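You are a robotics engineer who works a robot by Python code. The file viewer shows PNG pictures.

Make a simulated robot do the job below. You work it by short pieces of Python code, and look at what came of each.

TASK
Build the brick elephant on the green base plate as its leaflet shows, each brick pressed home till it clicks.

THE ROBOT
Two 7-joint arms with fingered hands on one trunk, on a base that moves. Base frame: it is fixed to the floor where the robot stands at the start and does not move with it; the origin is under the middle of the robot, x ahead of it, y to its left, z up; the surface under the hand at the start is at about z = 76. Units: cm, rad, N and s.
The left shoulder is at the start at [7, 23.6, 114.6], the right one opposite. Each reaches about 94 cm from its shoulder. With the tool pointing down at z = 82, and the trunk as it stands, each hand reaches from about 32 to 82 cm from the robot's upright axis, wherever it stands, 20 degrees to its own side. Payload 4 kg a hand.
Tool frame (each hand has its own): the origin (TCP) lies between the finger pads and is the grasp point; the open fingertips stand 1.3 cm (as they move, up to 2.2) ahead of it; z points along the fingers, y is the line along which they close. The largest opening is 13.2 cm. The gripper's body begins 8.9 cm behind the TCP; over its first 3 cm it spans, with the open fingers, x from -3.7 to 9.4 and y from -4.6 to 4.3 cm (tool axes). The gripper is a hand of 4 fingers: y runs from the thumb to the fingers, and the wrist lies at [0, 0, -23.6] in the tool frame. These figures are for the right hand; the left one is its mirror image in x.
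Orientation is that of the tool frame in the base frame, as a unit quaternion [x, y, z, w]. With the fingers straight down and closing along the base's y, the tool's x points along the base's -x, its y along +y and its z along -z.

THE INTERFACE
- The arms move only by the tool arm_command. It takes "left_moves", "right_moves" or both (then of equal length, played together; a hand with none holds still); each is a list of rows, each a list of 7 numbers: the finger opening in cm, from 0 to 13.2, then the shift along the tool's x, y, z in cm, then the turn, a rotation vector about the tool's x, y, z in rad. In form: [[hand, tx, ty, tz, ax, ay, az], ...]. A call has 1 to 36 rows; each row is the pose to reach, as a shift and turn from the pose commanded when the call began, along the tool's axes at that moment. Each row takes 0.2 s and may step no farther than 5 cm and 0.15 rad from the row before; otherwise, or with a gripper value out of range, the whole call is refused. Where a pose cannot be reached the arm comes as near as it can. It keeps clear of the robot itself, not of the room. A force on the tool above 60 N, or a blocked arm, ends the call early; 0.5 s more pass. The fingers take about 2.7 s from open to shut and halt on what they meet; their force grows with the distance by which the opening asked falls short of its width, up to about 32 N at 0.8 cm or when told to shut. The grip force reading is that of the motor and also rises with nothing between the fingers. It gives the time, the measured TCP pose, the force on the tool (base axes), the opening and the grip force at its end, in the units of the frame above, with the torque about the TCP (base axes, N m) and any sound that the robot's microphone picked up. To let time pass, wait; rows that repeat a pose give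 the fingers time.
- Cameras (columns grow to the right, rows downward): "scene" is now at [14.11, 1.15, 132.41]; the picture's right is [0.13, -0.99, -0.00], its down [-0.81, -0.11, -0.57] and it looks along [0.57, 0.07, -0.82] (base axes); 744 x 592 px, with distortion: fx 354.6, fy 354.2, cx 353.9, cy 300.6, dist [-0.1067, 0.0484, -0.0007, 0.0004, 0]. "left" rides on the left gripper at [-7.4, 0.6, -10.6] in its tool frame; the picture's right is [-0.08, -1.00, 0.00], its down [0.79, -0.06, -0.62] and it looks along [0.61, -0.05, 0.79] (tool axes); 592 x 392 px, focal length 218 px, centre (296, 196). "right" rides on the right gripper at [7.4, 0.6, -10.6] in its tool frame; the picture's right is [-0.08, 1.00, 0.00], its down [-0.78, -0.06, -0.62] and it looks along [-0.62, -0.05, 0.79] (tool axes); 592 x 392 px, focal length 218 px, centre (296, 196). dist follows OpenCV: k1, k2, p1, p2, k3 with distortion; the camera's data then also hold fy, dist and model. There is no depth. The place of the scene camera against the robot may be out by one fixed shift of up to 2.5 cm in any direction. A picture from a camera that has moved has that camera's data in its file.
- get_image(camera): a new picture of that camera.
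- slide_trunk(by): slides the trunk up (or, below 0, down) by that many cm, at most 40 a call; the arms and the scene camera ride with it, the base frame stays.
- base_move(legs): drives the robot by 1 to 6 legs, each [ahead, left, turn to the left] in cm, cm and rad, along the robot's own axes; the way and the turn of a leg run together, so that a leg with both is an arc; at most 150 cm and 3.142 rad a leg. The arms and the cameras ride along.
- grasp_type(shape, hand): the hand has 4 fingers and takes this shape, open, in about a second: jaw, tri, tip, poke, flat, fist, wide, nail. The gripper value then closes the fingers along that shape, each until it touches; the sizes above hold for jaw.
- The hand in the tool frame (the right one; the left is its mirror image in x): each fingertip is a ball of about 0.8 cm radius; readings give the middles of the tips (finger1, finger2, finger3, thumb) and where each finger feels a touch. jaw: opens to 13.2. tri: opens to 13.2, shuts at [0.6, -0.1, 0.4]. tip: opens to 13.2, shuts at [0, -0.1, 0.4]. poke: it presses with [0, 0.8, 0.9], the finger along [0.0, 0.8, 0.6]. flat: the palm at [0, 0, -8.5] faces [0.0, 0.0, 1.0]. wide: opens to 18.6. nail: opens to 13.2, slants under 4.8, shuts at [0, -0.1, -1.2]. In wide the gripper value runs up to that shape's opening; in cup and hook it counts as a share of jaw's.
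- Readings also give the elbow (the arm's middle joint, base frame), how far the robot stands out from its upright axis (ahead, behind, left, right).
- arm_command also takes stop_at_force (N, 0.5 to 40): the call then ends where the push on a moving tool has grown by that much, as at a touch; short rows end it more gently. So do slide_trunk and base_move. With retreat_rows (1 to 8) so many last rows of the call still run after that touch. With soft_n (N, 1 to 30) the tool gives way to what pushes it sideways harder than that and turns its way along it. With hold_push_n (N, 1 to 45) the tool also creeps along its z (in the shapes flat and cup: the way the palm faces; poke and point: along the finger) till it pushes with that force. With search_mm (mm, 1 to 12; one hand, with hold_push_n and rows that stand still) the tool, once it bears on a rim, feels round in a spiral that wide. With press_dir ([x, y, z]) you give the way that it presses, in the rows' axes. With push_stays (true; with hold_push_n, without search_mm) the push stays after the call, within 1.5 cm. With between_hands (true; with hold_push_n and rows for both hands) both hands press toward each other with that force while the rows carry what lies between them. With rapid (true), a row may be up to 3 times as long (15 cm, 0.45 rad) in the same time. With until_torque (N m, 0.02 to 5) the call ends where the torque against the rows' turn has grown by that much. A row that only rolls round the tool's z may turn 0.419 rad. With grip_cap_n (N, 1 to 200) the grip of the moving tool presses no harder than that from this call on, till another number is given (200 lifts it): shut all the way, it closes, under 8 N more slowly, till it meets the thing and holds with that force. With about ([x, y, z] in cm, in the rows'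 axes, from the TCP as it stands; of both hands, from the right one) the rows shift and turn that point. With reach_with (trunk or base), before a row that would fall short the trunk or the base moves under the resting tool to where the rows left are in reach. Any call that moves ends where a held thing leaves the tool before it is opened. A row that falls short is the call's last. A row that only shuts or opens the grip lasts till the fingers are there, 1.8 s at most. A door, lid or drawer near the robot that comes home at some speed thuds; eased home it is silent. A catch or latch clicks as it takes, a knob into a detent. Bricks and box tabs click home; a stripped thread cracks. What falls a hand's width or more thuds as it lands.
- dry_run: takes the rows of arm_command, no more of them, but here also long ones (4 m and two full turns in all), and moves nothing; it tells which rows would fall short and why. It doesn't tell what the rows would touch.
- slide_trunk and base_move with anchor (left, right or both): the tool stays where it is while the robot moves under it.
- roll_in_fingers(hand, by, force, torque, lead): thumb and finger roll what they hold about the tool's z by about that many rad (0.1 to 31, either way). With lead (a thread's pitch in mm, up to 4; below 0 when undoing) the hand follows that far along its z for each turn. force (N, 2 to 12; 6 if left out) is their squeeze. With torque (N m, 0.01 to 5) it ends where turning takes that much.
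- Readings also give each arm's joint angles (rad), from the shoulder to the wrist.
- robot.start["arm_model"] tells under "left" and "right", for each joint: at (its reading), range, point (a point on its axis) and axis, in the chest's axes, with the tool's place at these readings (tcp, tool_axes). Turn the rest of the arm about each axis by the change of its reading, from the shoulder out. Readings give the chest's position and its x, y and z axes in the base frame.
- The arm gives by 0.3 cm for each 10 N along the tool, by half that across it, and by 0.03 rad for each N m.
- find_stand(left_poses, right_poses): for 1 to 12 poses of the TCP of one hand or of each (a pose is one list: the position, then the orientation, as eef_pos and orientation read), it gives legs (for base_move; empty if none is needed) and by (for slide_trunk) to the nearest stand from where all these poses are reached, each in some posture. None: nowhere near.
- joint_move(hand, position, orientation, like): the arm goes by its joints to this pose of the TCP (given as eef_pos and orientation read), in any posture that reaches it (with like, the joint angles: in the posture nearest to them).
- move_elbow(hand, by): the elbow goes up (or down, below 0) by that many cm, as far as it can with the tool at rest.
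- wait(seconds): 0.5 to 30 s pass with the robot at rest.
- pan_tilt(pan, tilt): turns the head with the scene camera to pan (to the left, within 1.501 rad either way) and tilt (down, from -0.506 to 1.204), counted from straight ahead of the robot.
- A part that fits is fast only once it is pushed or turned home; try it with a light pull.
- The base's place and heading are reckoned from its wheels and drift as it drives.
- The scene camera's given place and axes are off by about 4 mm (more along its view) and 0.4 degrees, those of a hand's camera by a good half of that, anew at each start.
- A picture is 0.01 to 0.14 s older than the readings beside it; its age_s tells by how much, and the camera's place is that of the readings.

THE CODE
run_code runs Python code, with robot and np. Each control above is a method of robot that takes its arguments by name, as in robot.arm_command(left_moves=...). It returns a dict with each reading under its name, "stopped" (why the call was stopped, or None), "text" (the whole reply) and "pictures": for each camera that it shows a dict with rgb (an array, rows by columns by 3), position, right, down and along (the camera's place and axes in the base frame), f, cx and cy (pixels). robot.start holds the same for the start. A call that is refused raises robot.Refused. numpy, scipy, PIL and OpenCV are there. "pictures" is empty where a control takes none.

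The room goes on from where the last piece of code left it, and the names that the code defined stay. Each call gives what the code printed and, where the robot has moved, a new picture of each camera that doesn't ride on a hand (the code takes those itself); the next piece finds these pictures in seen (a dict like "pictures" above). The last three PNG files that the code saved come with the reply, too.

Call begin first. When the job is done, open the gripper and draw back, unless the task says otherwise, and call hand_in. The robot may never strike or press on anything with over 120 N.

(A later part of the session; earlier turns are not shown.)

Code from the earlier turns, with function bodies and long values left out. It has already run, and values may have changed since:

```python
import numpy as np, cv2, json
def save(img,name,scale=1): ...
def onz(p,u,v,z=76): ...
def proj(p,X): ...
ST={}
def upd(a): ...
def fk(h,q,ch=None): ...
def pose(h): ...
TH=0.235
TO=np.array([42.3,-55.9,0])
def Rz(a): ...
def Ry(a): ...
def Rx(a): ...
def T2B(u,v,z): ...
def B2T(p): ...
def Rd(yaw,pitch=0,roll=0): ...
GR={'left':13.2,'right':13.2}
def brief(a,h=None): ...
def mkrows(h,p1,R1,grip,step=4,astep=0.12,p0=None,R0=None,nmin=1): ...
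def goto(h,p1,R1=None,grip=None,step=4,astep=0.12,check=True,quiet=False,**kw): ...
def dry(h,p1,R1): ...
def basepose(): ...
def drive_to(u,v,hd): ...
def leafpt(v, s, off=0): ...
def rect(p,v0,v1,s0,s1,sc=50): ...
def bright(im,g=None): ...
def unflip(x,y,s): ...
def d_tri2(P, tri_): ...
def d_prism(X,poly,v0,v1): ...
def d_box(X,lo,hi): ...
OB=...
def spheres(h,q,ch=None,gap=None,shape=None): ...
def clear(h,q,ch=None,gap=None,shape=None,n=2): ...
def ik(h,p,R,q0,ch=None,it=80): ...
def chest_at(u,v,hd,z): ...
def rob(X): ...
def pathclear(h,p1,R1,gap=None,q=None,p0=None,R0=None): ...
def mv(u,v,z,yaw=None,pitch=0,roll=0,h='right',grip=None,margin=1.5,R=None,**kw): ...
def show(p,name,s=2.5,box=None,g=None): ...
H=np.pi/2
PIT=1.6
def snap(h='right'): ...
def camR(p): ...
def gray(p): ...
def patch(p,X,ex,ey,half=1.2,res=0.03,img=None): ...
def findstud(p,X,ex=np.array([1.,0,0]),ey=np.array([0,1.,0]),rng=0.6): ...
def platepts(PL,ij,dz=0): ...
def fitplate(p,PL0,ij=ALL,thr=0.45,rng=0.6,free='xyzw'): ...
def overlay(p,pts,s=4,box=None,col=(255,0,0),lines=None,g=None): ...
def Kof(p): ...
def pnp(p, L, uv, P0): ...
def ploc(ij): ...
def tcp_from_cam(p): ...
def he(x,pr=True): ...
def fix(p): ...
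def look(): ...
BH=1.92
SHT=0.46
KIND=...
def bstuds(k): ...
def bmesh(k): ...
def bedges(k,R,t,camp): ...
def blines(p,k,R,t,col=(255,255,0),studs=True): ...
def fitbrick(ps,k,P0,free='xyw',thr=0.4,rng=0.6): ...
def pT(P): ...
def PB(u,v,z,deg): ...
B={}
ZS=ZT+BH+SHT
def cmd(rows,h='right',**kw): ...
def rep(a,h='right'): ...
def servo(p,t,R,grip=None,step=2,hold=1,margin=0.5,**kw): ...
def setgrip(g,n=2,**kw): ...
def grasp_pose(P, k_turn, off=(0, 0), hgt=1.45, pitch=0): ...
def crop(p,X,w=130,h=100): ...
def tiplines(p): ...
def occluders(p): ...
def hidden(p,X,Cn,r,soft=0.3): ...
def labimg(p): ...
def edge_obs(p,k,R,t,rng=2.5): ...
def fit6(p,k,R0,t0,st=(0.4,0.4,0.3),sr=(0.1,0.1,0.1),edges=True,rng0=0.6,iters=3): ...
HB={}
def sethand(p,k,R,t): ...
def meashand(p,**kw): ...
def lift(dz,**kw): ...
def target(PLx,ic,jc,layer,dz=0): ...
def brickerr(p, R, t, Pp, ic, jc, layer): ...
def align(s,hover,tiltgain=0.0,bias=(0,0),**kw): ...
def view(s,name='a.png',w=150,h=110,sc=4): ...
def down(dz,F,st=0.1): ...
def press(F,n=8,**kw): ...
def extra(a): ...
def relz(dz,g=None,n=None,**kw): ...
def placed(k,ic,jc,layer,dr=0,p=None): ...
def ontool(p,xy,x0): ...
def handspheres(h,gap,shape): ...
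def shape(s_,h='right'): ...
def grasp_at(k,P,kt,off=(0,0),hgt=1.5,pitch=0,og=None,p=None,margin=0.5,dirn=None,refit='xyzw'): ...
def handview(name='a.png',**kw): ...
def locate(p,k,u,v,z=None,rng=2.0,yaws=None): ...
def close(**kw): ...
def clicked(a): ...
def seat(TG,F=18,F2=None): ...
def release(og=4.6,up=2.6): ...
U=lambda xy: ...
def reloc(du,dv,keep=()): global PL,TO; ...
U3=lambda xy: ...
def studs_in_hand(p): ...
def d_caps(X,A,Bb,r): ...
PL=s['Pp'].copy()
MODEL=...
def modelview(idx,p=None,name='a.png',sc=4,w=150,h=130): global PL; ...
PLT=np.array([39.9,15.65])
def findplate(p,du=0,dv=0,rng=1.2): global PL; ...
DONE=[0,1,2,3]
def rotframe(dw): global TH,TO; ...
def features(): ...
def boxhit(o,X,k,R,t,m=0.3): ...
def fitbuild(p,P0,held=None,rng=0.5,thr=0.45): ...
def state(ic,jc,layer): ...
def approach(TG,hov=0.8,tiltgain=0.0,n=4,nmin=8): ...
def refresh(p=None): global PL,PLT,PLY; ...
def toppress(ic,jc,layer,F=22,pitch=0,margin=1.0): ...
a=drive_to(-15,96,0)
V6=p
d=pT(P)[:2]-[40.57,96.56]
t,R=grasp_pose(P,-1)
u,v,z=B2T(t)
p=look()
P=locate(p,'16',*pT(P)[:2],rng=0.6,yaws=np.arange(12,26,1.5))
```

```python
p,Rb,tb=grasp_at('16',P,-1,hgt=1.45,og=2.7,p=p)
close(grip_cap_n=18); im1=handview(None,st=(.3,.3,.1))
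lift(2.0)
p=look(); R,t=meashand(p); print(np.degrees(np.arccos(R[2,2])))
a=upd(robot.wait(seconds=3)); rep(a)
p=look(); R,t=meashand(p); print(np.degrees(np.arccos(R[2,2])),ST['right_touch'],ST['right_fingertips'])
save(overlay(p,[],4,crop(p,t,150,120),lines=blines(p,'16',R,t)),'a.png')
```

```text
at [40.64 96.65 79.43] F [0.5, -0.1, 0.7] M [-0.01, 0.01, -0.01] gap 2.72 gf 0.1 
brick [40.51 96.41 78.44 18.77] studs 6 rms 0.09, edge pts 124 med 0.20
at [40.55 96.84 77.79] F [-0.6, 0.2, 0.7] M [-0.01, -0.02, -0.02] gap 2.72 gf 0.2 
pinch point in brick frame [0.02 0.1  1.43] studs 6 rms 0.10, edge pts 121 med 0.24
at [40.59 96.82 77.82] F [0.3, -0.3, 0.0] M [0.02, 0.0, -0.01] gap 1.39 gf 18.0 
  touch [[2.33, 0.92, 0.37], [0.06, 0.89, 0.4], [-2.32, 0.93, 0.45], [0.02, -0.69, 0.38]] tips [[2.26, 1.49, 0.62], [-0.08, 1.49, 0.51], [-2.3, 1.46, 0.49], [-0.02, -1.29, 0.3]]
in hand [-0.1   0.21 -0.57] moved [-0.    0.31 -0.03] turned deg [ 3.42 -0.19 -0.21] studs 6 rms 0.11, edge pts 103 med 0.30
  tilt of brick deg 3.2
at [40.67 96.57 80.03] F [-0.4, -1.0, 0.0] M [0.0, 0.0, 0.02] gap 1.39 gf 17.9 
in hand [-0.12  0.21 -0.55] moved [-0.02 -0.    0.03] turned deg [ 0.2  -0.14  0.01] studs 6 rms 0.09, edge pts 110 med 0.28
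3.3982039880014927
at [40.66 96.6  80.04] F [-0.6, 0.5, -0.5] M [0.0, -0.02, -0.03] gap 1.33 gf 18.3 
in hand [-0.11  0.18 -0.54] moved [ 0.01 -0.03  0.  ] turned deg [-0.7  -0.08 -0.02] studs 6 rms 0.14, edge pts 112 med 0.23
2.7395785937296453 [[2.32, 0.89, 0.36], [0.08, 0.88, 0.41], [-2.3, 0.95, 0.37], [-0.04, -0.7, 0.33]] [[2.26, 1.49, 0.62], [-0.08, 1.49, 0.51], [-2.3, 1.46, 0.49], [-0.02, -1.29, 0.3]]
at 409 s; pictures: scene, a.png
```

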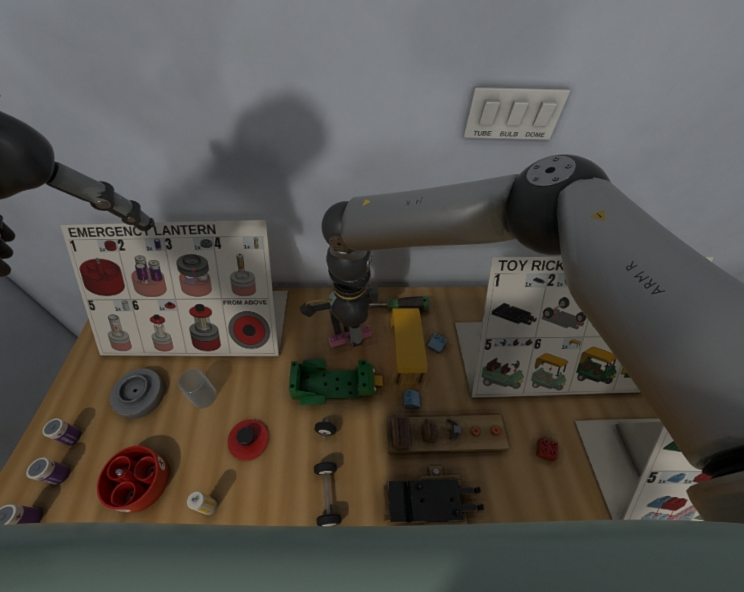

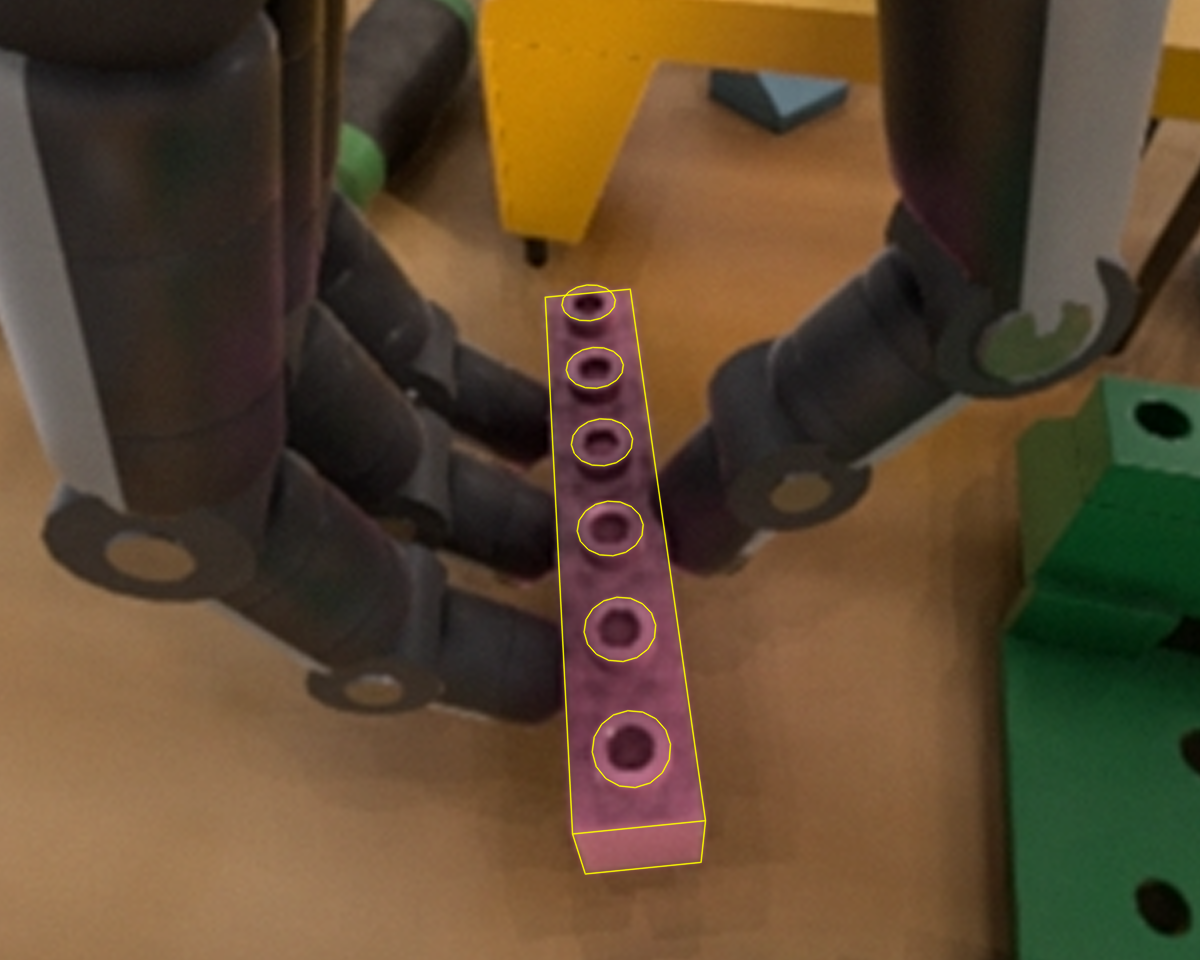

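```python
mv(40.6,96.5,92,np.radians(-71)); mv(34,88,114,0); mv(28,76,117,0)
handview(None)
a=drive_to(-13,42,0)
mv(38,16,114,0)
mv(39.7,16,89,0)
p=look(); R,t=meashand(p)
def findplate(p,du=0,dv=0,rng=1.2,held=None):
    global PL
    best=None; L=features(); L=L[(np.abs(L[:,1])>3.5)|(L[:,0]>7)|(L[:,2]>0)]
    for a_ in np.arange(-rng,rng+.01,0.4):
        for b_ in np.arange(-rng,rng+.01,0.4):
            P0=PL+np.r_[Rz(TH)@[du+a_,dv+b_,0],0]; sc=0; X=L@Rz(P0[3]).T+P0[:3]
            if held: X=X[~boxhit(p['position'],X,*held,0.25)]
            for x in X:
                uv=proj(p,x)[0]
                if 8<uv[0]<584 and 8<uv[1]<384:
                    w,s_=findstud(p,x,rng=0.27); sc+=s_ if s_>0.45 else 0
            if best is None or sc>best[0]: best=(sc,P0)
    Pp,ij,uv,e=fitbuild(p,best[1],held,rng=0.35); Pp,ij,uv,e=fitbuild(p,Pp,held,rng=0.35)
    d=B2T(Pp[:3])[:2]-PLT; print('plate off by',d,'yaw',pT(Pp)[3]-PLY,'z',Pp[2],len(ij),e)
    reloc(*d); PL=Pp.copy(); rotframe(np.radians(pT(PL)[3]-PLY)); return uv
def checkview(p,R=None,t=None,name='a.png'):
    L=[(platepts(PL,[(-.5,-.5),(9.5,-.5),(9.5,5.5),(-.5,5.5),(-.5,-.5)],-SHT),(255,0,255))]
    if R is not None: L+=blines(p,HB['k'],R,t)
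    save(overlay(p,proj(p,features()@Rz(PL[3]).T+PL[:3]),3.5,crop(p,PL[:3]+[0,0,2],170,130),lines=L),name)
uv=findplate(p,held=('16',R,t)); checkview(p,R,t)
```

```text
at [40.79 96.55 91.92] err 0.21 0.003 F [0.2, 0.5, -0.5] gap 1.33 gf 18.0 clr (3.4, 'body', 'hand') q [ 1.76  0.05 -2.    1.38 -1.19  0.26  2.58]
at [ 33.87  88.04 114.11] err 0.18 0.004 F [-0.1, 0.0, -0.5] gap 1.34 gf 18.0 clr (11.1, 'canopy', 'hand') q [ 2.34  0.33 -2.01  1.84 -1.22  0.65  1.47]
at [ 27.88  75.89 117.16] err 0.23 0.004 F [-0.6, -0.2, -0.2] gap 1.34 gf 17.8 clr (17.3, 'rickcard', 'hand') q [ 2.58  0.66 -2.13  2.13 -1.28  0.7   1.36]
in hand [-0.13  0.16 -0.54] moved [-0.02 -0.01  0.01] turned deg [ 0.03 -0.19 -0.02] studs 6 rms 0.17, edge pts 110 med 0.34
  tilt of brick deg 3.1
base T [-12.91  41.39   0.  ] 0.004850157541715389 None
at [ 38.26  16.1  114.03] err 0.28 0.006 F [-0.3, -0.2, -0.2] gap 1.35 gf 17.9 clr (15.0, 'wall', 'hand') q [ 2.47  0.64 -2.3   1.84 -1.28  0.62  1.03]
at [39.61 16.3  88.87] err 0.34 0.010 F [-0.7, 0.8, -0.6] gap 1.35 gf 18.0 clr (7.7, 'rickcard', 'hand') q [ 1.85  0.7  -2.2   1.77 -1.09  0.13  1.02]
in hand [-0.12  0.09 -0.56] moved [ 0.02 -0.07 -0.02] turned deg [-2.4   0.07 -0.33] studs 6 rms 0.14, edge pts 108 med 0.28
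plate off by [ 0.56 -0.06] yaw 0.6397832072846086 z 77.09469127724525 20 0.1757841212827969
at 422 s; pictures: scene, a.png
```

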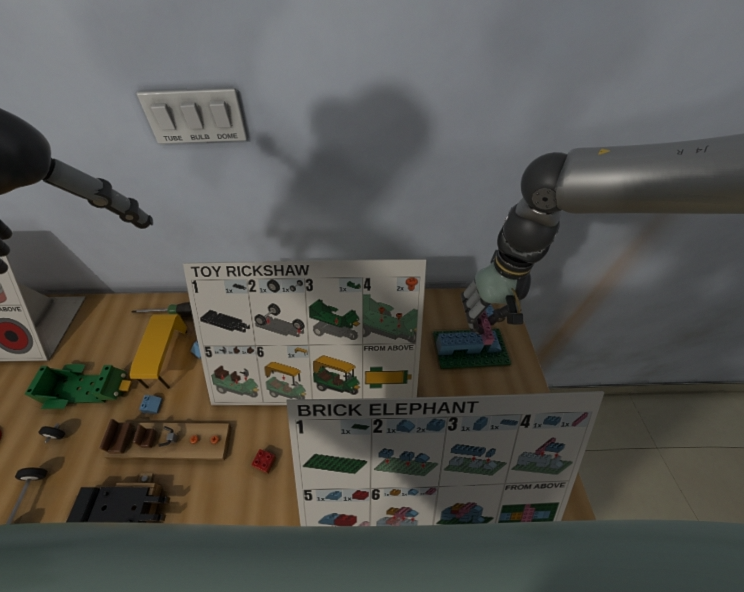

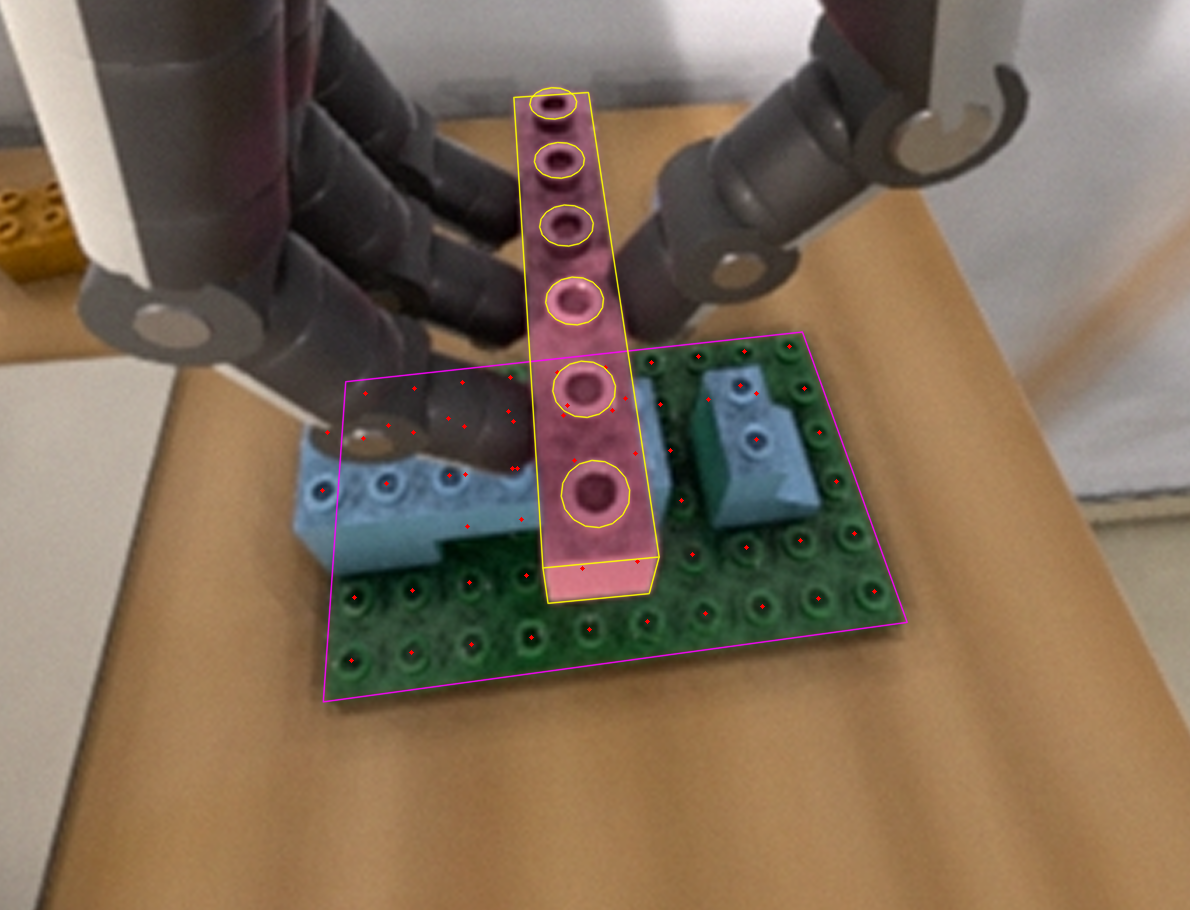

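```python
TG=(4,2.5,2)
tt=B2T(target(PL,*TG)); mv(tt[0],tt[1],85,PL[3]-TH+H)
s=approach(TG,tiltgain=0.5); im1=view(s,None,h=125)
ok=np.abs(s['d'][:2]).max()<0.1 and abs(s['ang'][2])<1 and np.abs(s['ang'][:2]).max()<2.5
if ok: s,c=seat(TG,13); print('click',c)
view(s,h=125)
```

```text
at [40.12 16.43 85.08] err 0.13 0.008 F [0.3, 0.4, 0.6] gap 1.35 gf 18.3 clr (7.5, 'rickcard', 'hand') q [ 1.76  0.67 -2.21  1.69 -1.03  0.08  0.96]
in hand [-0.11  0.08 -0.57] moved [ 0.01 -0.01 -0.01] turned deg [0.21 0.1  0.04] studs 6 rms 0.13, edge pts 110 med 0.30
plate [ 40.16  15.54  77.15 -87.75] 21 0.17 | ERR [-0.07  0.07  2.76] deg [ 0.91 -0.4   0.1 ]
at [40.   16.26 83.09] F [-0.4, 0.3, 0.1] M [-0.01, 0.01, 0.0] gap 1.35 gf 18.0 
in hand [-0.1   0.08 -0.59] moved [ 0.01  0.   -0.02] turned deg [-0.06  0.12  0.02] studs 6 rms 0.09, edge pts 111 med 0.30
plate [ 40.14  15.55  77.11 -87.73] 19 0.24 | ERR [ 0.02 -0.04  0.84] deg [ 0.81 -0.3   0.07]
at [40.04 16.35 82.63] F [-0.6, 0.1, 0.1] M [0.01, 0.01, -0.01] gap 1.34 gf 17.9 STOP: stopped in row 9 (right hand): the force on the tool changed by as much as was asked; the commanded pose now lies on the row's line, as far along as the tool got
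in hand [-0.1   0.08 -0.59] moved [-0.  0. -0.] turned deg [0.25 0.04 0.01] studs 6 rms 0.09, edge pts 110 med 0.32
plate [ 40.16  15.59  77.16 -87.67] 19 0.26 | ERR [ 0.01 -0.02  0.32] deg [ 0.23 -0.49  0.02]
at [40.13 16.32 82.26] F [-1.9, -1.8, 12.5] M [-0.16, -0.02, -0.04] gap 1.31 gf 18.2 
  meanF [-1.91, -0.87, 10.73] touch [[2.29, 0.87, 0.38], [-0.04, 0.85, 0.41], [-2.29, 0.92, 0.34], [-0.01, -1.0, 0.67]] tips [-0.04, 1.38, 0.42] [-0.01, -1.36, 0.29]
in hand [-0.1   0.11 -0.63] moved [ 0.    0.03 -0.04] turned deg [ 0.09  0.23 -0.06] studs 6 rms 0.10, edge pts 113 med 0.32
plate [ 40.16  15.57  77.07 -87.9 ] 18 0.26 | ERR [ 0.02 -0.01  0.07] deg [ 0.13 -0.78  0.06]
click False
at 428 s; pictures: scene, a.png
```

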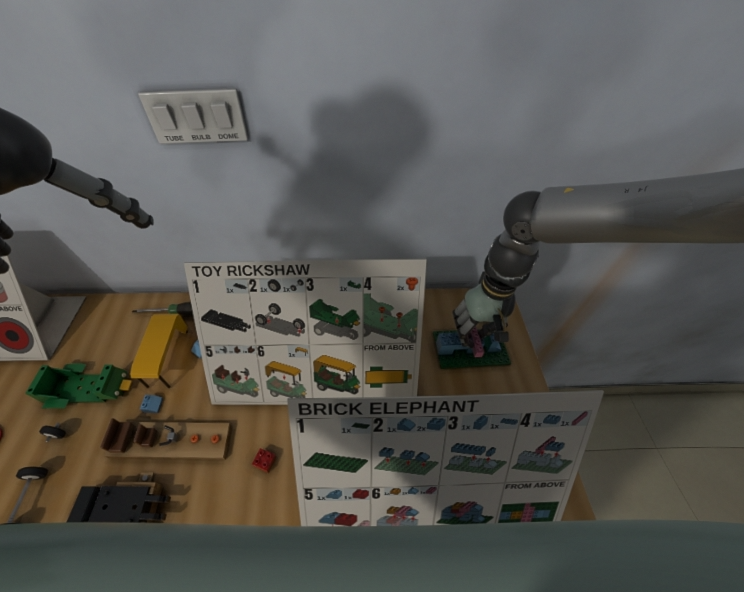

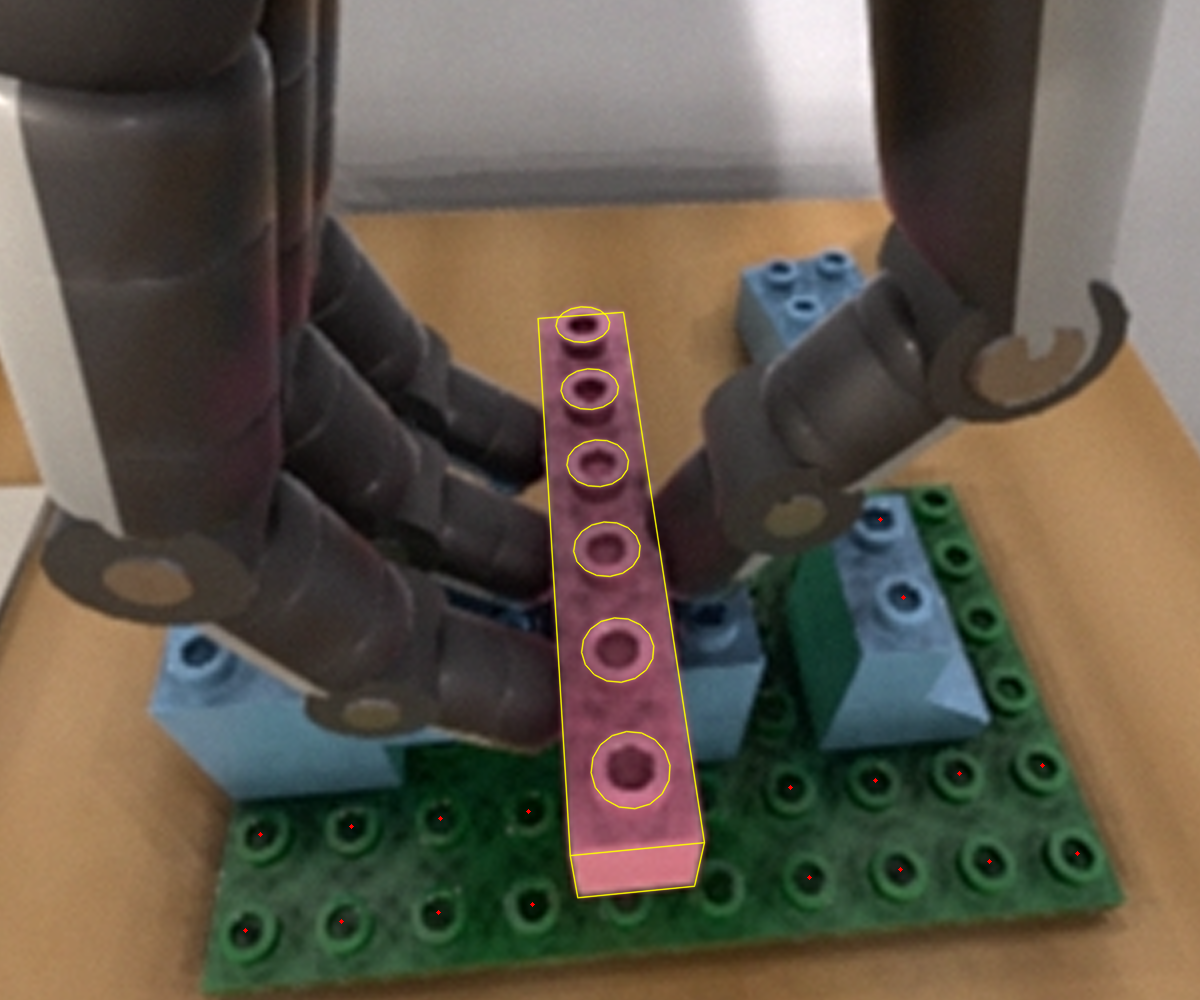

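```python
release(og=2.7,up=3.0)
s=placed('16',*TG); im1=view(s,None,h=110)
mv(40,15,88,H*0.5); mv(40,14,88,H)
shape('tip'); setgrip(3.0,grip_cap_n=200)
DONE.append(5)
c=toppress(4,2.5,2,15)
mv(40,11,89,H); setgrip(5)
im2=modelview(DONE); save(im1,'b.png'); refresh()
```

```text
at [40.14 16.31 82.28] F [-0.2, 0.2, 0.7] M [-0.02, -0.04, -0.01] gap 1.3 gf 18.3 
at [40.14 16.29 82.22] F [-0.3, 0.4, -0.3] M [0.02, 0.01, 0.0] gap 2.97 gf 0.1 
at [40.02 16.35 85.38] F [-1.6, 0.4, 0.2] M [-0.02, 0.02, 0.02] gap 2.96 gf 0.0 
plate [ 40.16  15.56  77.11 -87.69] 19 | placed 16 off [-0.02 -0.03  0.1 ] deg [-0.42 -1.14 -0.  ] studs 6 rms 0.11, edge pts 125 med 0.31
at [40.04 14.88 87.81] err 0.23 0.007 F [-1.2, -0.3, 0.1] gap 2.96 gf 0.0 clr (7.5, 'rickcard', 'hand') q [ 1.81  0.72 -2.18  1.72 -1.09  0.11  0.17]
at [39.97 14.02 88.06] err 0.07 0.005 F [0.7, -0.5, 0.6] gap 2.96 gf 0.0 clr (8.6, 'rickcard', 'hand') q [ 1.83  0.72 -2.22  1.71 -1.08  0.13 -0.62]
at [39.95 14.04 88.04] F [-0.3, -0.2, 0.0] M [-0.01, 0.01, 0.01] gap 3.05 gf 0.0 
at [39.85 16.36 85.47] err 0.05 0.003 F [0.2, -0.4, 0.2] gap 3.11 gf 0.0 clr (6.8, 'rickcard', 'hand') q [ 1.77  0.67 -2.21  1.7  -1.04  0.08 -0.62]
at [39.85 16.39 85.49] F [-0.1, -0.2, -0.1] M [0.02, -0.01, -0.04] gap 0.0 gf 32.1 
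plate [ 40.22  15.41  77.18 -87.75] 35 0.31
at [39.97 16.27 84.61] F [0.0, -0.3, -0.5] M [0.01, 0.01, -0.01] gap 0.0 gf 31.9 
at [40.09 16.37 84.22] F [-0.4, -0.1, 0.7] M [0.04, 0.01, 0.01] gap 0.0 gf 32.1 STOP: stopped in row 6 (right hand): the force on the tool changed by as much as was asked; the commanded pose now lies on the row's line, as far along as the tool got
at [40.14 16.27 84.18] F [-1.5, -1.0, 15.2] M [-0.03, 0.03, -0.01] gap 0.0 gf 31.4 
  > heard: click
  meanF [-1.68, -1.71, 13.84] touch None tips [-0.04, 0.62, 0.41] [0.02, -0.43, 0.16]
at [40.21 16.34 84.45] F [0.4, -0.2, 0.4] M [-0.03, 0.02, 0.02] gap 0.0 gf 32.2 
at [40.01 16.28 86.02] F [-0.4, 0.2, 0.2] M [0.03, -0.02, 0.0] gap 0.0 gf 32.2 
toppress click True
at [40.06 10.82 89.06] err 0.20 0.007 F [0.4, 0.2, 0.5] gap 0.0 gf 32.1 clr (8.2, 'rickcard', 'hand') q [ 1.83  0.8  -2.17  1.7  -1.14  0.12 -0.71]
at [40.09 10.97 88.96] F [-1.2, 0.8, 0.2] M [-0.02, 0.0, -0.02] gap 4.96 gf 0.1 
plate [ 40.09  15.48  77.22 -87.78] 22 0.3
plate [ 40.09  15.5   77.16 -87.74] 34 0.19
at 450 s; pictures: scene, a.png, b.png
```

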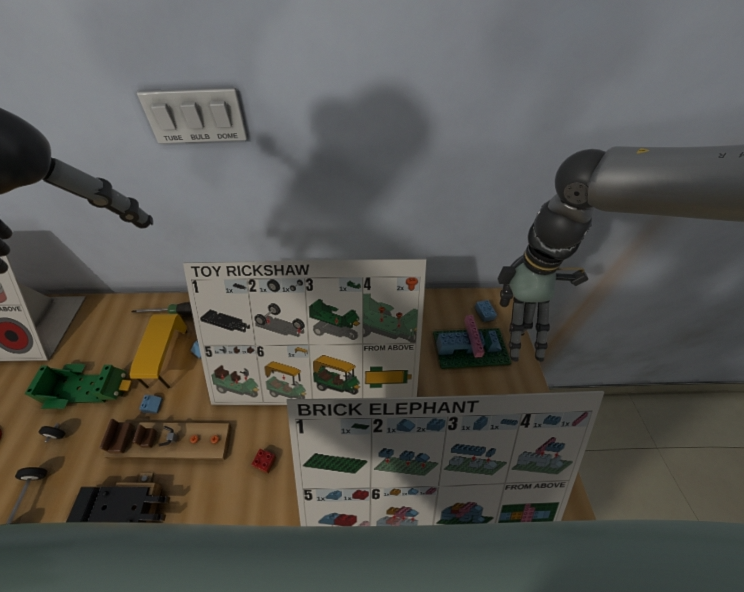

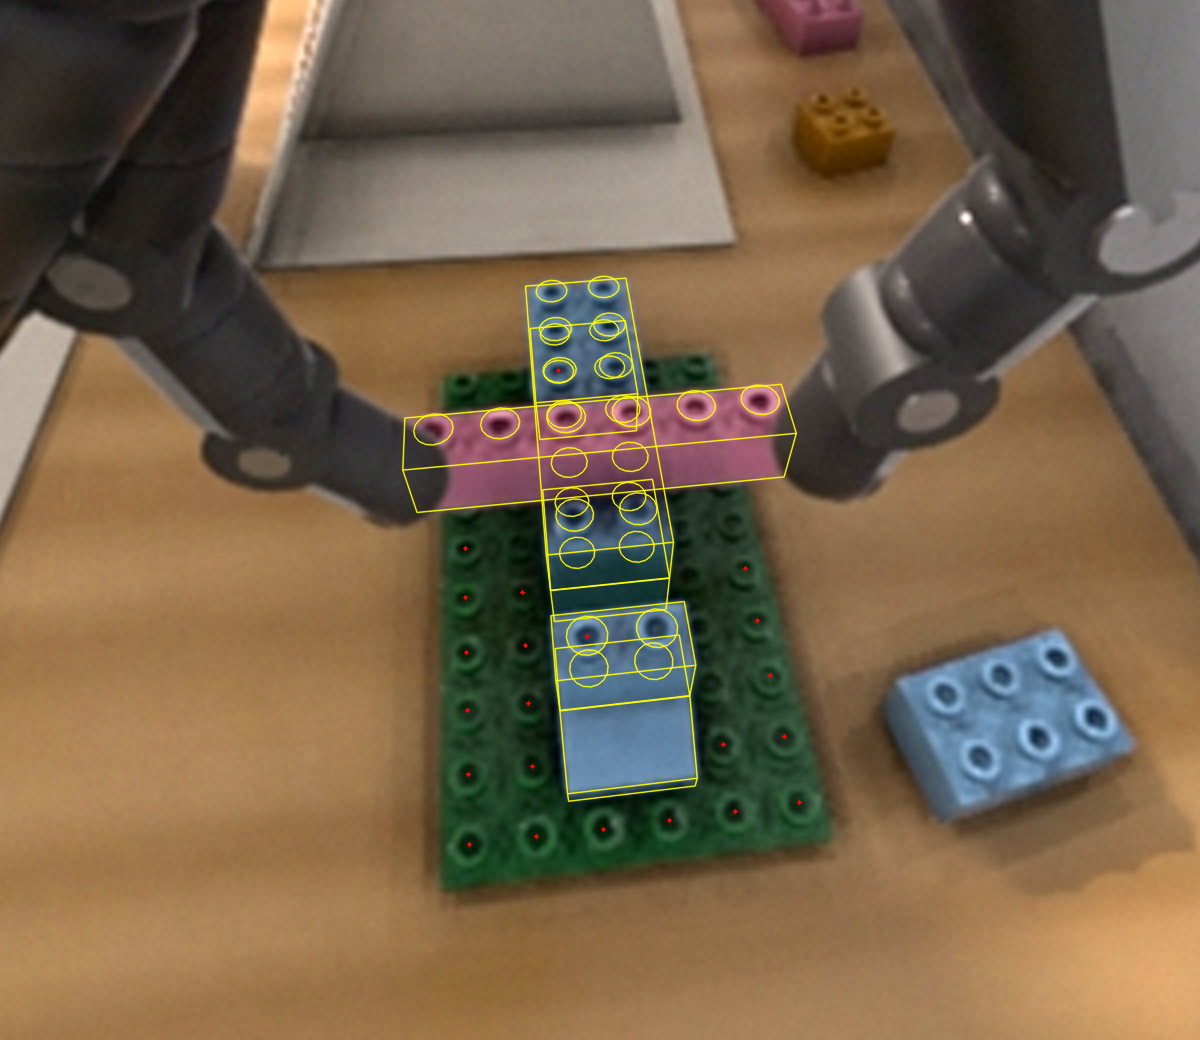

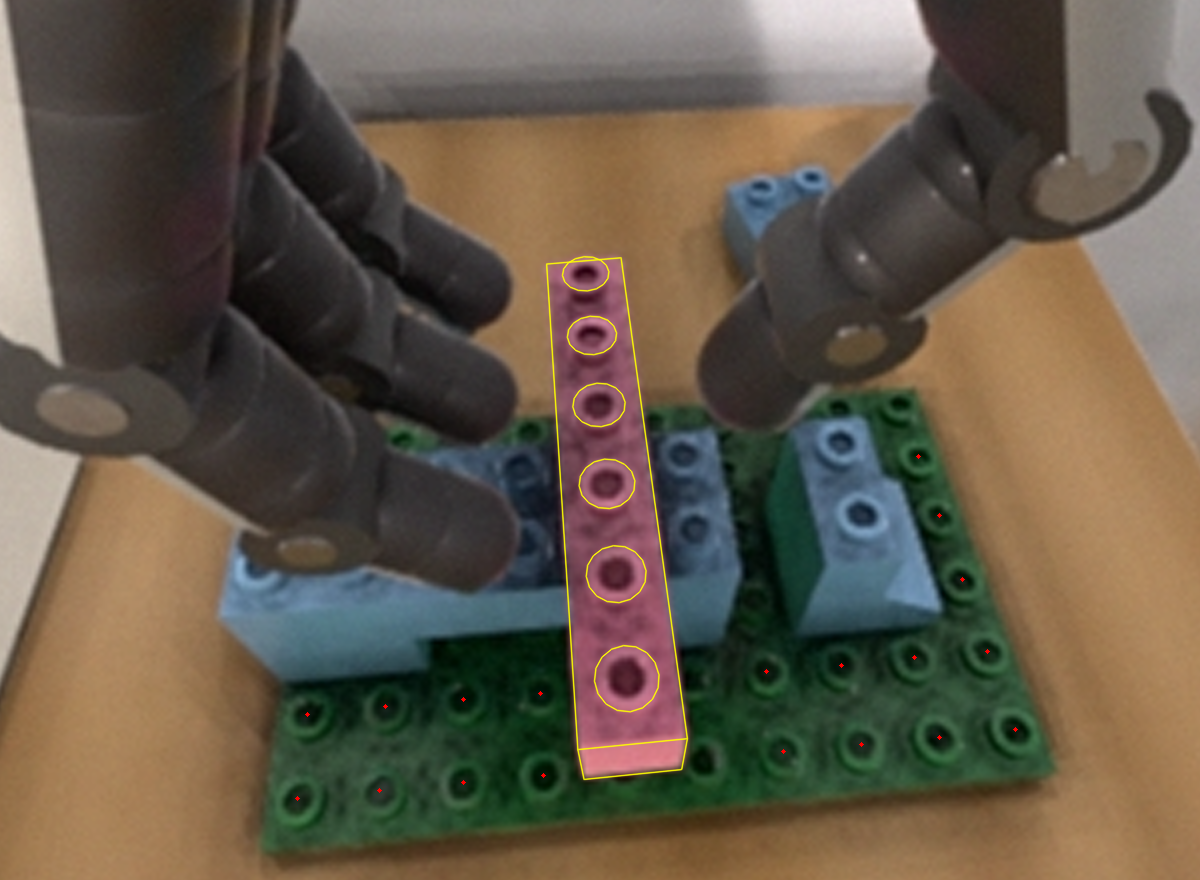

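```python
USEB=[True]
def d_build(X):
    if not USEB[0]: return np.full(len(X),50.)
    W=(X@Rz(TH).T+TO-PL[:3])@Rz(PL[3]); d=d_box(W,[-8,-4.8,-1.2],[8,4.8,0])
    for i in DONE:
        k,ic,jc,la,dr=MODEL[i]; n,m,_=KIND[k]; c=np.array([(ic-4.5)*PIT,(jc-2.5)*PIT,BH*(la+1)])
        d=np.minimum(d,d_box(W,c-[n*.8,m*.8,BH+SHT],c+[n*.8,m*.8,0]))
    return d
OB['build']=d_build
p=look(); P=locate(p,'23',49.8,10.1,rng=1.2,yaws=np.arange(4,22,2))
t,R=grasp_pose(P,2,hgt=1.4,pitch=-0.22); u,v,z=B2T(t)
mv(44,10,88,np.radians(140),-0.1); mv(u-1,v,86,R=R); mv(u,v,82,R=R,margin=1.0,stop_at_force=3)
p=look(); P=locate(p,'23',*pT(P)[:2],rng=0.6,yaws=np.arange(4,22,2))
print(pathclear('right',*grasp_pose(P,2,hgt=1.4,pitch=-0.22),4.4)[:2])
save(overlay(p,[],3,(60,60,560,392),lines=blines(p,'23',Rz(P[3]),P[:3])),'a.png')
```

```text
located 23 [49.96 10.   78.4  12.85] score 0.69 studs 6 rms 0.09, edge pts 131 med 0.17
at [43.94  9.97 87.9 ] err 0.12 0.002 F [1.0, -0.6, -0.4] gap 4.97 gf 0.0 clr (4.8, 'build', 'hand') q [ 1.81  0.73 -2.21  1.6  -1.08  0.06 -1.6 ]
at [48.89  9.93 86.06] err 0.07 0.003 F [0.0, 0.6, -0.5] gap 4.97 gf 0.1 clr (3.3, 'wall', 'hand') q [ 1.75  0.77 -2.21  1.52 -0.87  0.04 -2.61]
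at [49.95 10.04 81.94] err 0.16 0.004 F [1.0, -0.9, -0.2] gap 4.97 gf 0.1 clr (2.3, 'wall', 'hand') q [ 1.66  0.72 -2.22  1.41 -0.8   0.05 -2.64]
located 23 [50.04 10.01 78.47 12.72] score 0.69 studs 6 rms 0.08, edge pts 89 med 0.13
((1.9, 'build', 'hand', 1.0), 0.0)
at 456 s; pictures: scene, a.png
```

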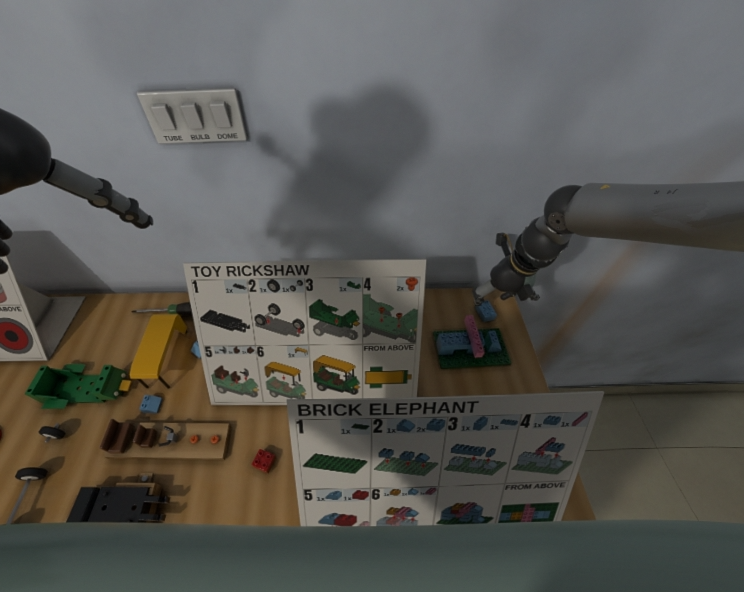

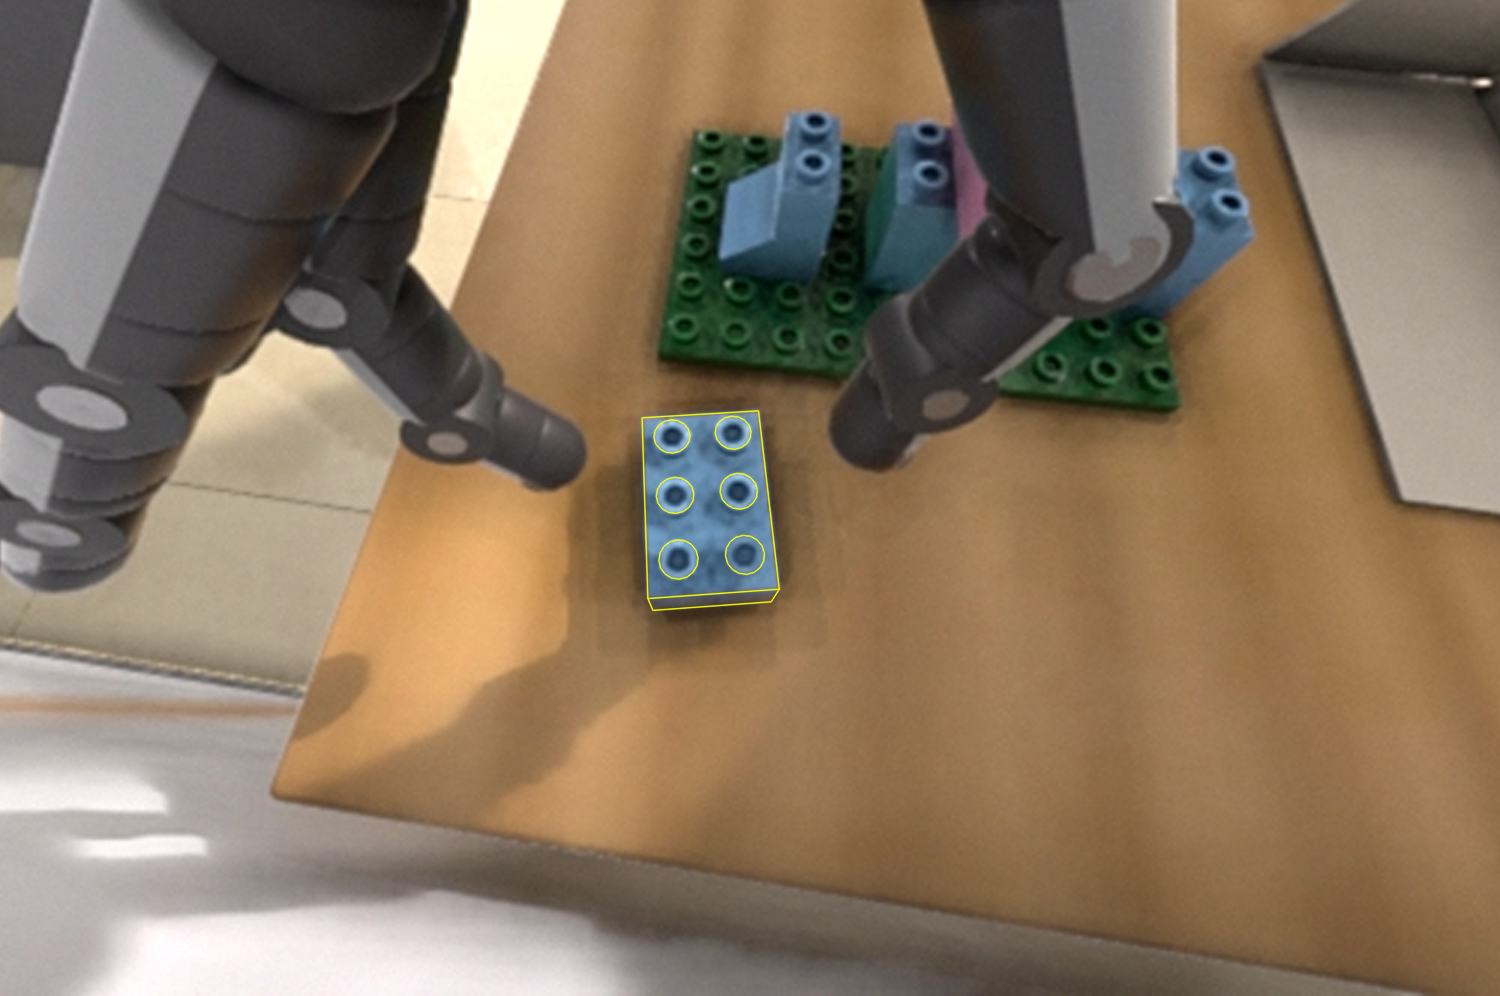

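```python
def press(F,n=8,**kw):
    d=pose('right')[1].T@[0,0,-1.]
    if d[2]<0.998 and 'press_dir' not in kw: kw['press_dir']=[float(x) for x in d]
    a=cmd([[GR['right'],0,0,0,0,0,0]]*n,hold_push_n=F,**kw); rep(a); print('  meanF',a.get('right_mean force'),'touch',a.get('right_touch')); return a
def approach2(TG,bias,hi=2.7,hov=0.8,tiltgain=0.0,nmin=8,hbias=(0,0)):
    USEB[0]=False
    try:
        s=state(*TG)
        if s['n']<nmin: raise RuntimeError('plate not seen well')
        align(s,hi,tiltgain,bias=bias,stop_at_force=3); s=state(*TG)
        if np.abs(s['d'][:2]-bias).max()>0.1 or abs(s['ang'][2])>0.7: align(s,hi,0,bias=bias,stop_at_force=3); s=state(*TG)
        a=align(s,hov+0.1,0,bias=bias,stop_at_force=3); s=state(*TG)
        if a['stopped']: return s
        for i in range(3):
            a=align(s,hov,0,bias=hbias,stop_at_force=3); s=state(*TG)
            if a['stopped'] or (np.abs(s['d'][:2]-hbias).max()<0.06 and abs(s['ang'][2])<0.5): break
        return s
    finally: USEB[0]=True
p,Rb,tb=grasp_at('23',P,2,hgt=1.4,pitch=-0.22,og=4.4,p=p)
close(); im1=handview(None,st=(.3,.3,.1))
lift(3)
im2=handview(None)
mv(48,10,87,np.radians(170),-0.22); mv(42,11,87,np.radians(110),-0.22)
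TG=(6,2.5,2)
tt=B2T(target(PL,*TG)); mv(tt[0],tt[1]-0.3,85.8,PL[3]-TH+np.pi,-0.22,margin=0.8)
s=approach2(TG,(0.2,0),hbias=(0.03,0)); view(s,h=125)
```

```text
at [50.13  9.84 79.5 ] F [0.1, -0.2, 0.2] M [0.02, 0.0, 0.0] gap 4.36 gf 0.1 
brick [50.09 10.06 78.41 12.49] studs 6 rms 0.08, edge pts 92 med 0.10
at [50.12  9.92 77.75] F [0.3, 0.1, 0.2] M [-0.04, -0.04, -0.02] gap 4.36 gf 0.1 
pinch point in brick frame [0.   0.02 1.39] studs 6 rms 0.08, edge pts 98 med 0.18
at [50.1   9.91 77.74] F [0.6, 0.1, 0.0] M [0.0, -0.04, 0.01] gap 2.81 gf 31.8 
  touch [None, [0.07, 1.6, 0.39], None, [-0.04, -1.61, 0.39]] tips [[2.3, 8.58, -0.17], [0.09, 2.09, 0.36], [-2.33, 8.69, -0.08], [0.05, -2.21, 0.23]]
in hand [ 0.24  0.06 -0.69] moved [ 0.02  0.12 -0.13] turned deg [ 1.18 -0.33  0.05] studs 6 rms 0.13, edge pts 95 med 0.12
  tilt of brick deg 1.3
at [50.16  9.89 80.84] F [0.0, 1.0, 0.1] M [0.02, 0.0, 0.0] gap 2.81 gf 31.8 
in hand [ 0.24  0.06 -0.69] moved [-0. -0.  0.] turned deg [-0.09  0.2   0.16] studs 6 rms 0.16, edge pts 94 med 0.20
  tilt of brick deg 1.2
at [47.97 10.11 87.05] err 0.12 0.003 F [0.8, -0.4, 0.5] gap 2.81 gf 32.9 clr (2.6, 'wall', 'hand') q [ 1.72  0.77 -2.12  1.56 -1.   -0.06 -2.19]
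at [42.11 10.96 86.85] err 0.19 0.002 F [-0.1, 0.0, 0.8] gap 2.81 gf 32.2 clr (4.7, 'build', 'hand') q [ 1.66  0.7  -2.01  1.64 -1.31 -0.14 -0.99]
at [39.96 12.87 85.87] err 0.24 0.002 F [-0.2, 0.5, -0.2] gap 2.81 gf 31.5 clr (2.8, 'build', 'hand') q [ 1.66  0.64 -2.05  1.64 -1.32 -0.09 -0.61]
in hand [ 0.24  0.07 -0.69] moved [0.   0.01 0.  ] turned deg [ 0.13 -0.12 -0.58] studs 6 rms 0.14, edge pts 96 med 0.17
plate [ 40.11  15.51  77.14 -87.74] 24 0.26 | ERR [ 0.38 -0.27  3.68] deg [1.04 0.48 0.51]
at [40.39 13.03 84.88] F [-0.1, 0.5, 0.1] M [0.01, 0.01, -0.01] gap 2.81 gf 32.0 
in hand [ 0.25  0.07 -0.7 ] moved [ 0.01 -0.   -0.01] turned deg [0.18 0.03 0.18] studs 6 rms 0.15, edge pts 96 med 0.17
plate [ 40.11  15.48  77.07 -87.84] 24 0.24 | ERR [0.19 0.07 2.75] deg [ 1.26  0.44 -0.05]
at [40.28 13.03 82.94] F [-0.4, -0.1, 0.2] M [0.0, 0.01, -0.03] gap 2.81 gf 31.9 
in hand [ 0.25  0.07 -0.7 ] moved [ 0. -0.  0.] turned deg [-0.02  0.13  0.02] studs 6 rms 0.14, edge pts 82 med 0.23
plate [ 40.09  15.45  77.09 -87.84] 25 0.18 | ERR [ 0.17 -0.    0.84] deg [ 1.19  0.32 -0.09]
at [40.31 13.11 83.11] F [-0.1, -0.6, -0.1] M [0.01, 0.0, 0.01] gap 2.81 gf 31.8 
in hand [ 0.24  0.07 -0.69] moved [-0.01  0.    0.01] turned deg [-0.04 -0.36 -0.04] studs 6 rms 0.14, edge pts 96 med 0.16
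plate [ 40.15  15.55  77.18 -87.79] 21 0.21 | ERR [0.01 0.   0.89] deg [ 1.22  0.72 -0.06]
at 470 s; pictures: scene, a.png
```

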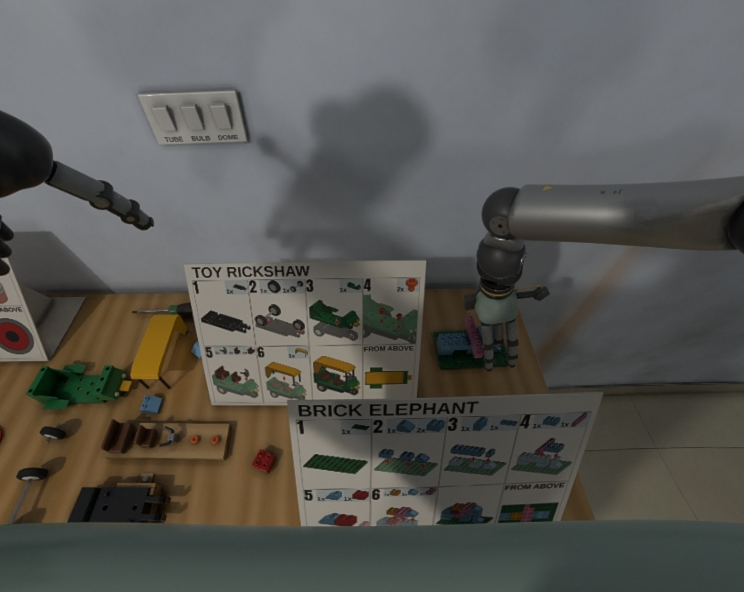

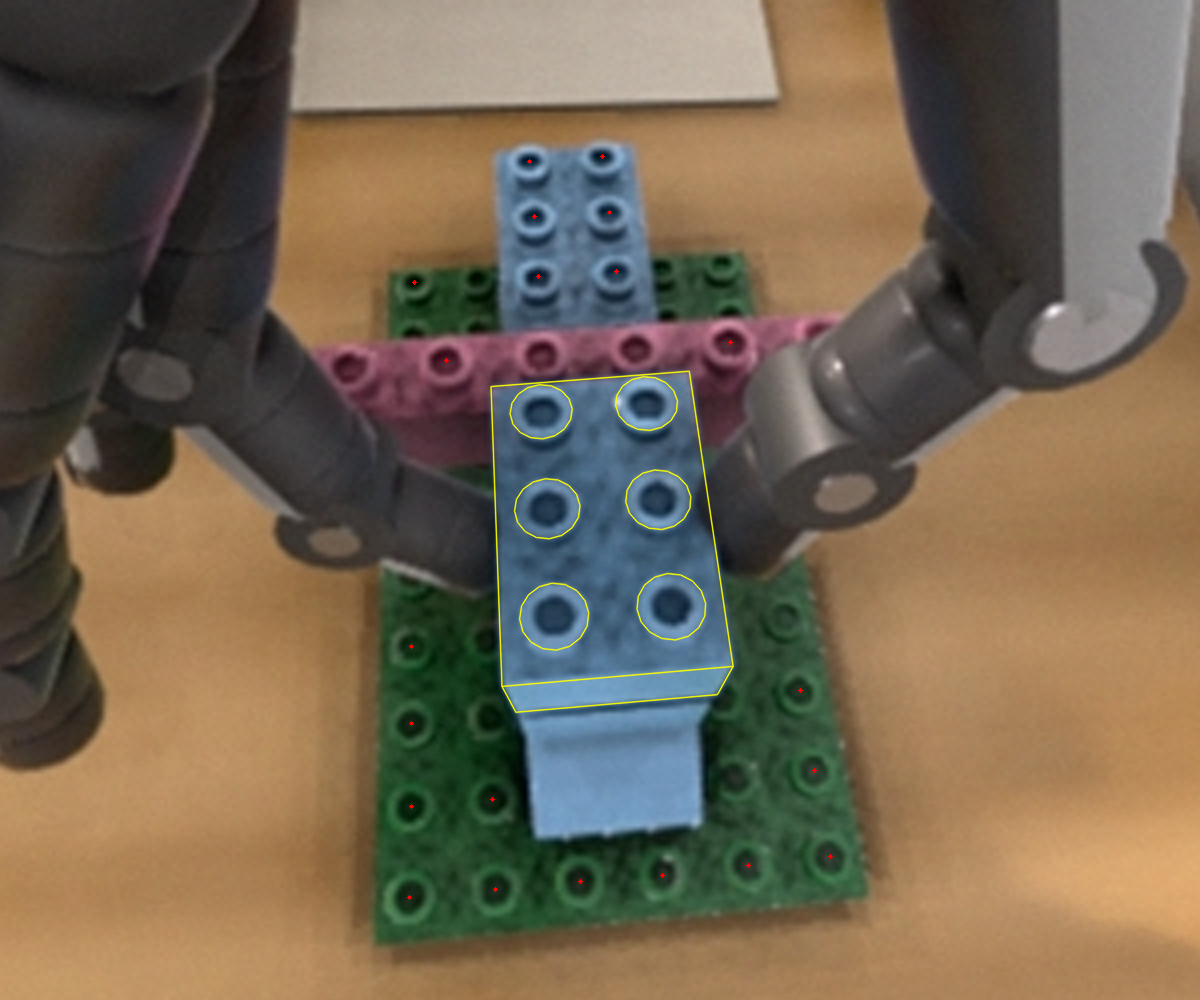

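```python
s,c=seat(TG,19,25); print('click',c); view(s,h=125)
```

```text
at [40.29 13.1  82.4 ] F [0.0, -0.2, 0.5] M [0.01, 0.04, -0.06] gap 2.81 gf 31.9 STOP: stopped in row 9 (right hand): the force on the tool changed by as much as was asked; the commanded pose now lies on the row's line, as far along as the tool got
in hand [ 0.23  0.08 -0.68] moved [-0.01  0.01  0.01] turned deg [ 0.06 -0.28 -0.04] studs 6 rms 0.14, edge pts 95 med 0.27
plate [ 40.16  15.47  77.15 -87.78] 25 0.19 | ERR [-0.04  0.01  0.3 ] deg [1.26 0.96 0.02]
at [40.31 13.18 82.  ] F [0.3, -2.1, 18.7] M [-0.07, 0.11, 0.01] gap 2.86 gf 32.0 
  > heard: click
  meanF [-0.95, -0.74, 14.13] touch [None, [0.02, 1.59, 0.4], None, [0.07, -1.51, 0.23]]
in hand [ 0.25  0.1  -0.8 ] moved [ 0.02  0.02 -0.12] turned deg [-0.85  0.79 -0.22] studs 6 rms 0.15, edge pts 79 med 0.29
plate [ 40.14  15.53  77.16 -87.94] 23 0.2 | ERR [-0.02  0.01 -0.04] deg [ 0.41 -0.06  0.15]
click True
at 474 s; pictures: scene, a.png
```

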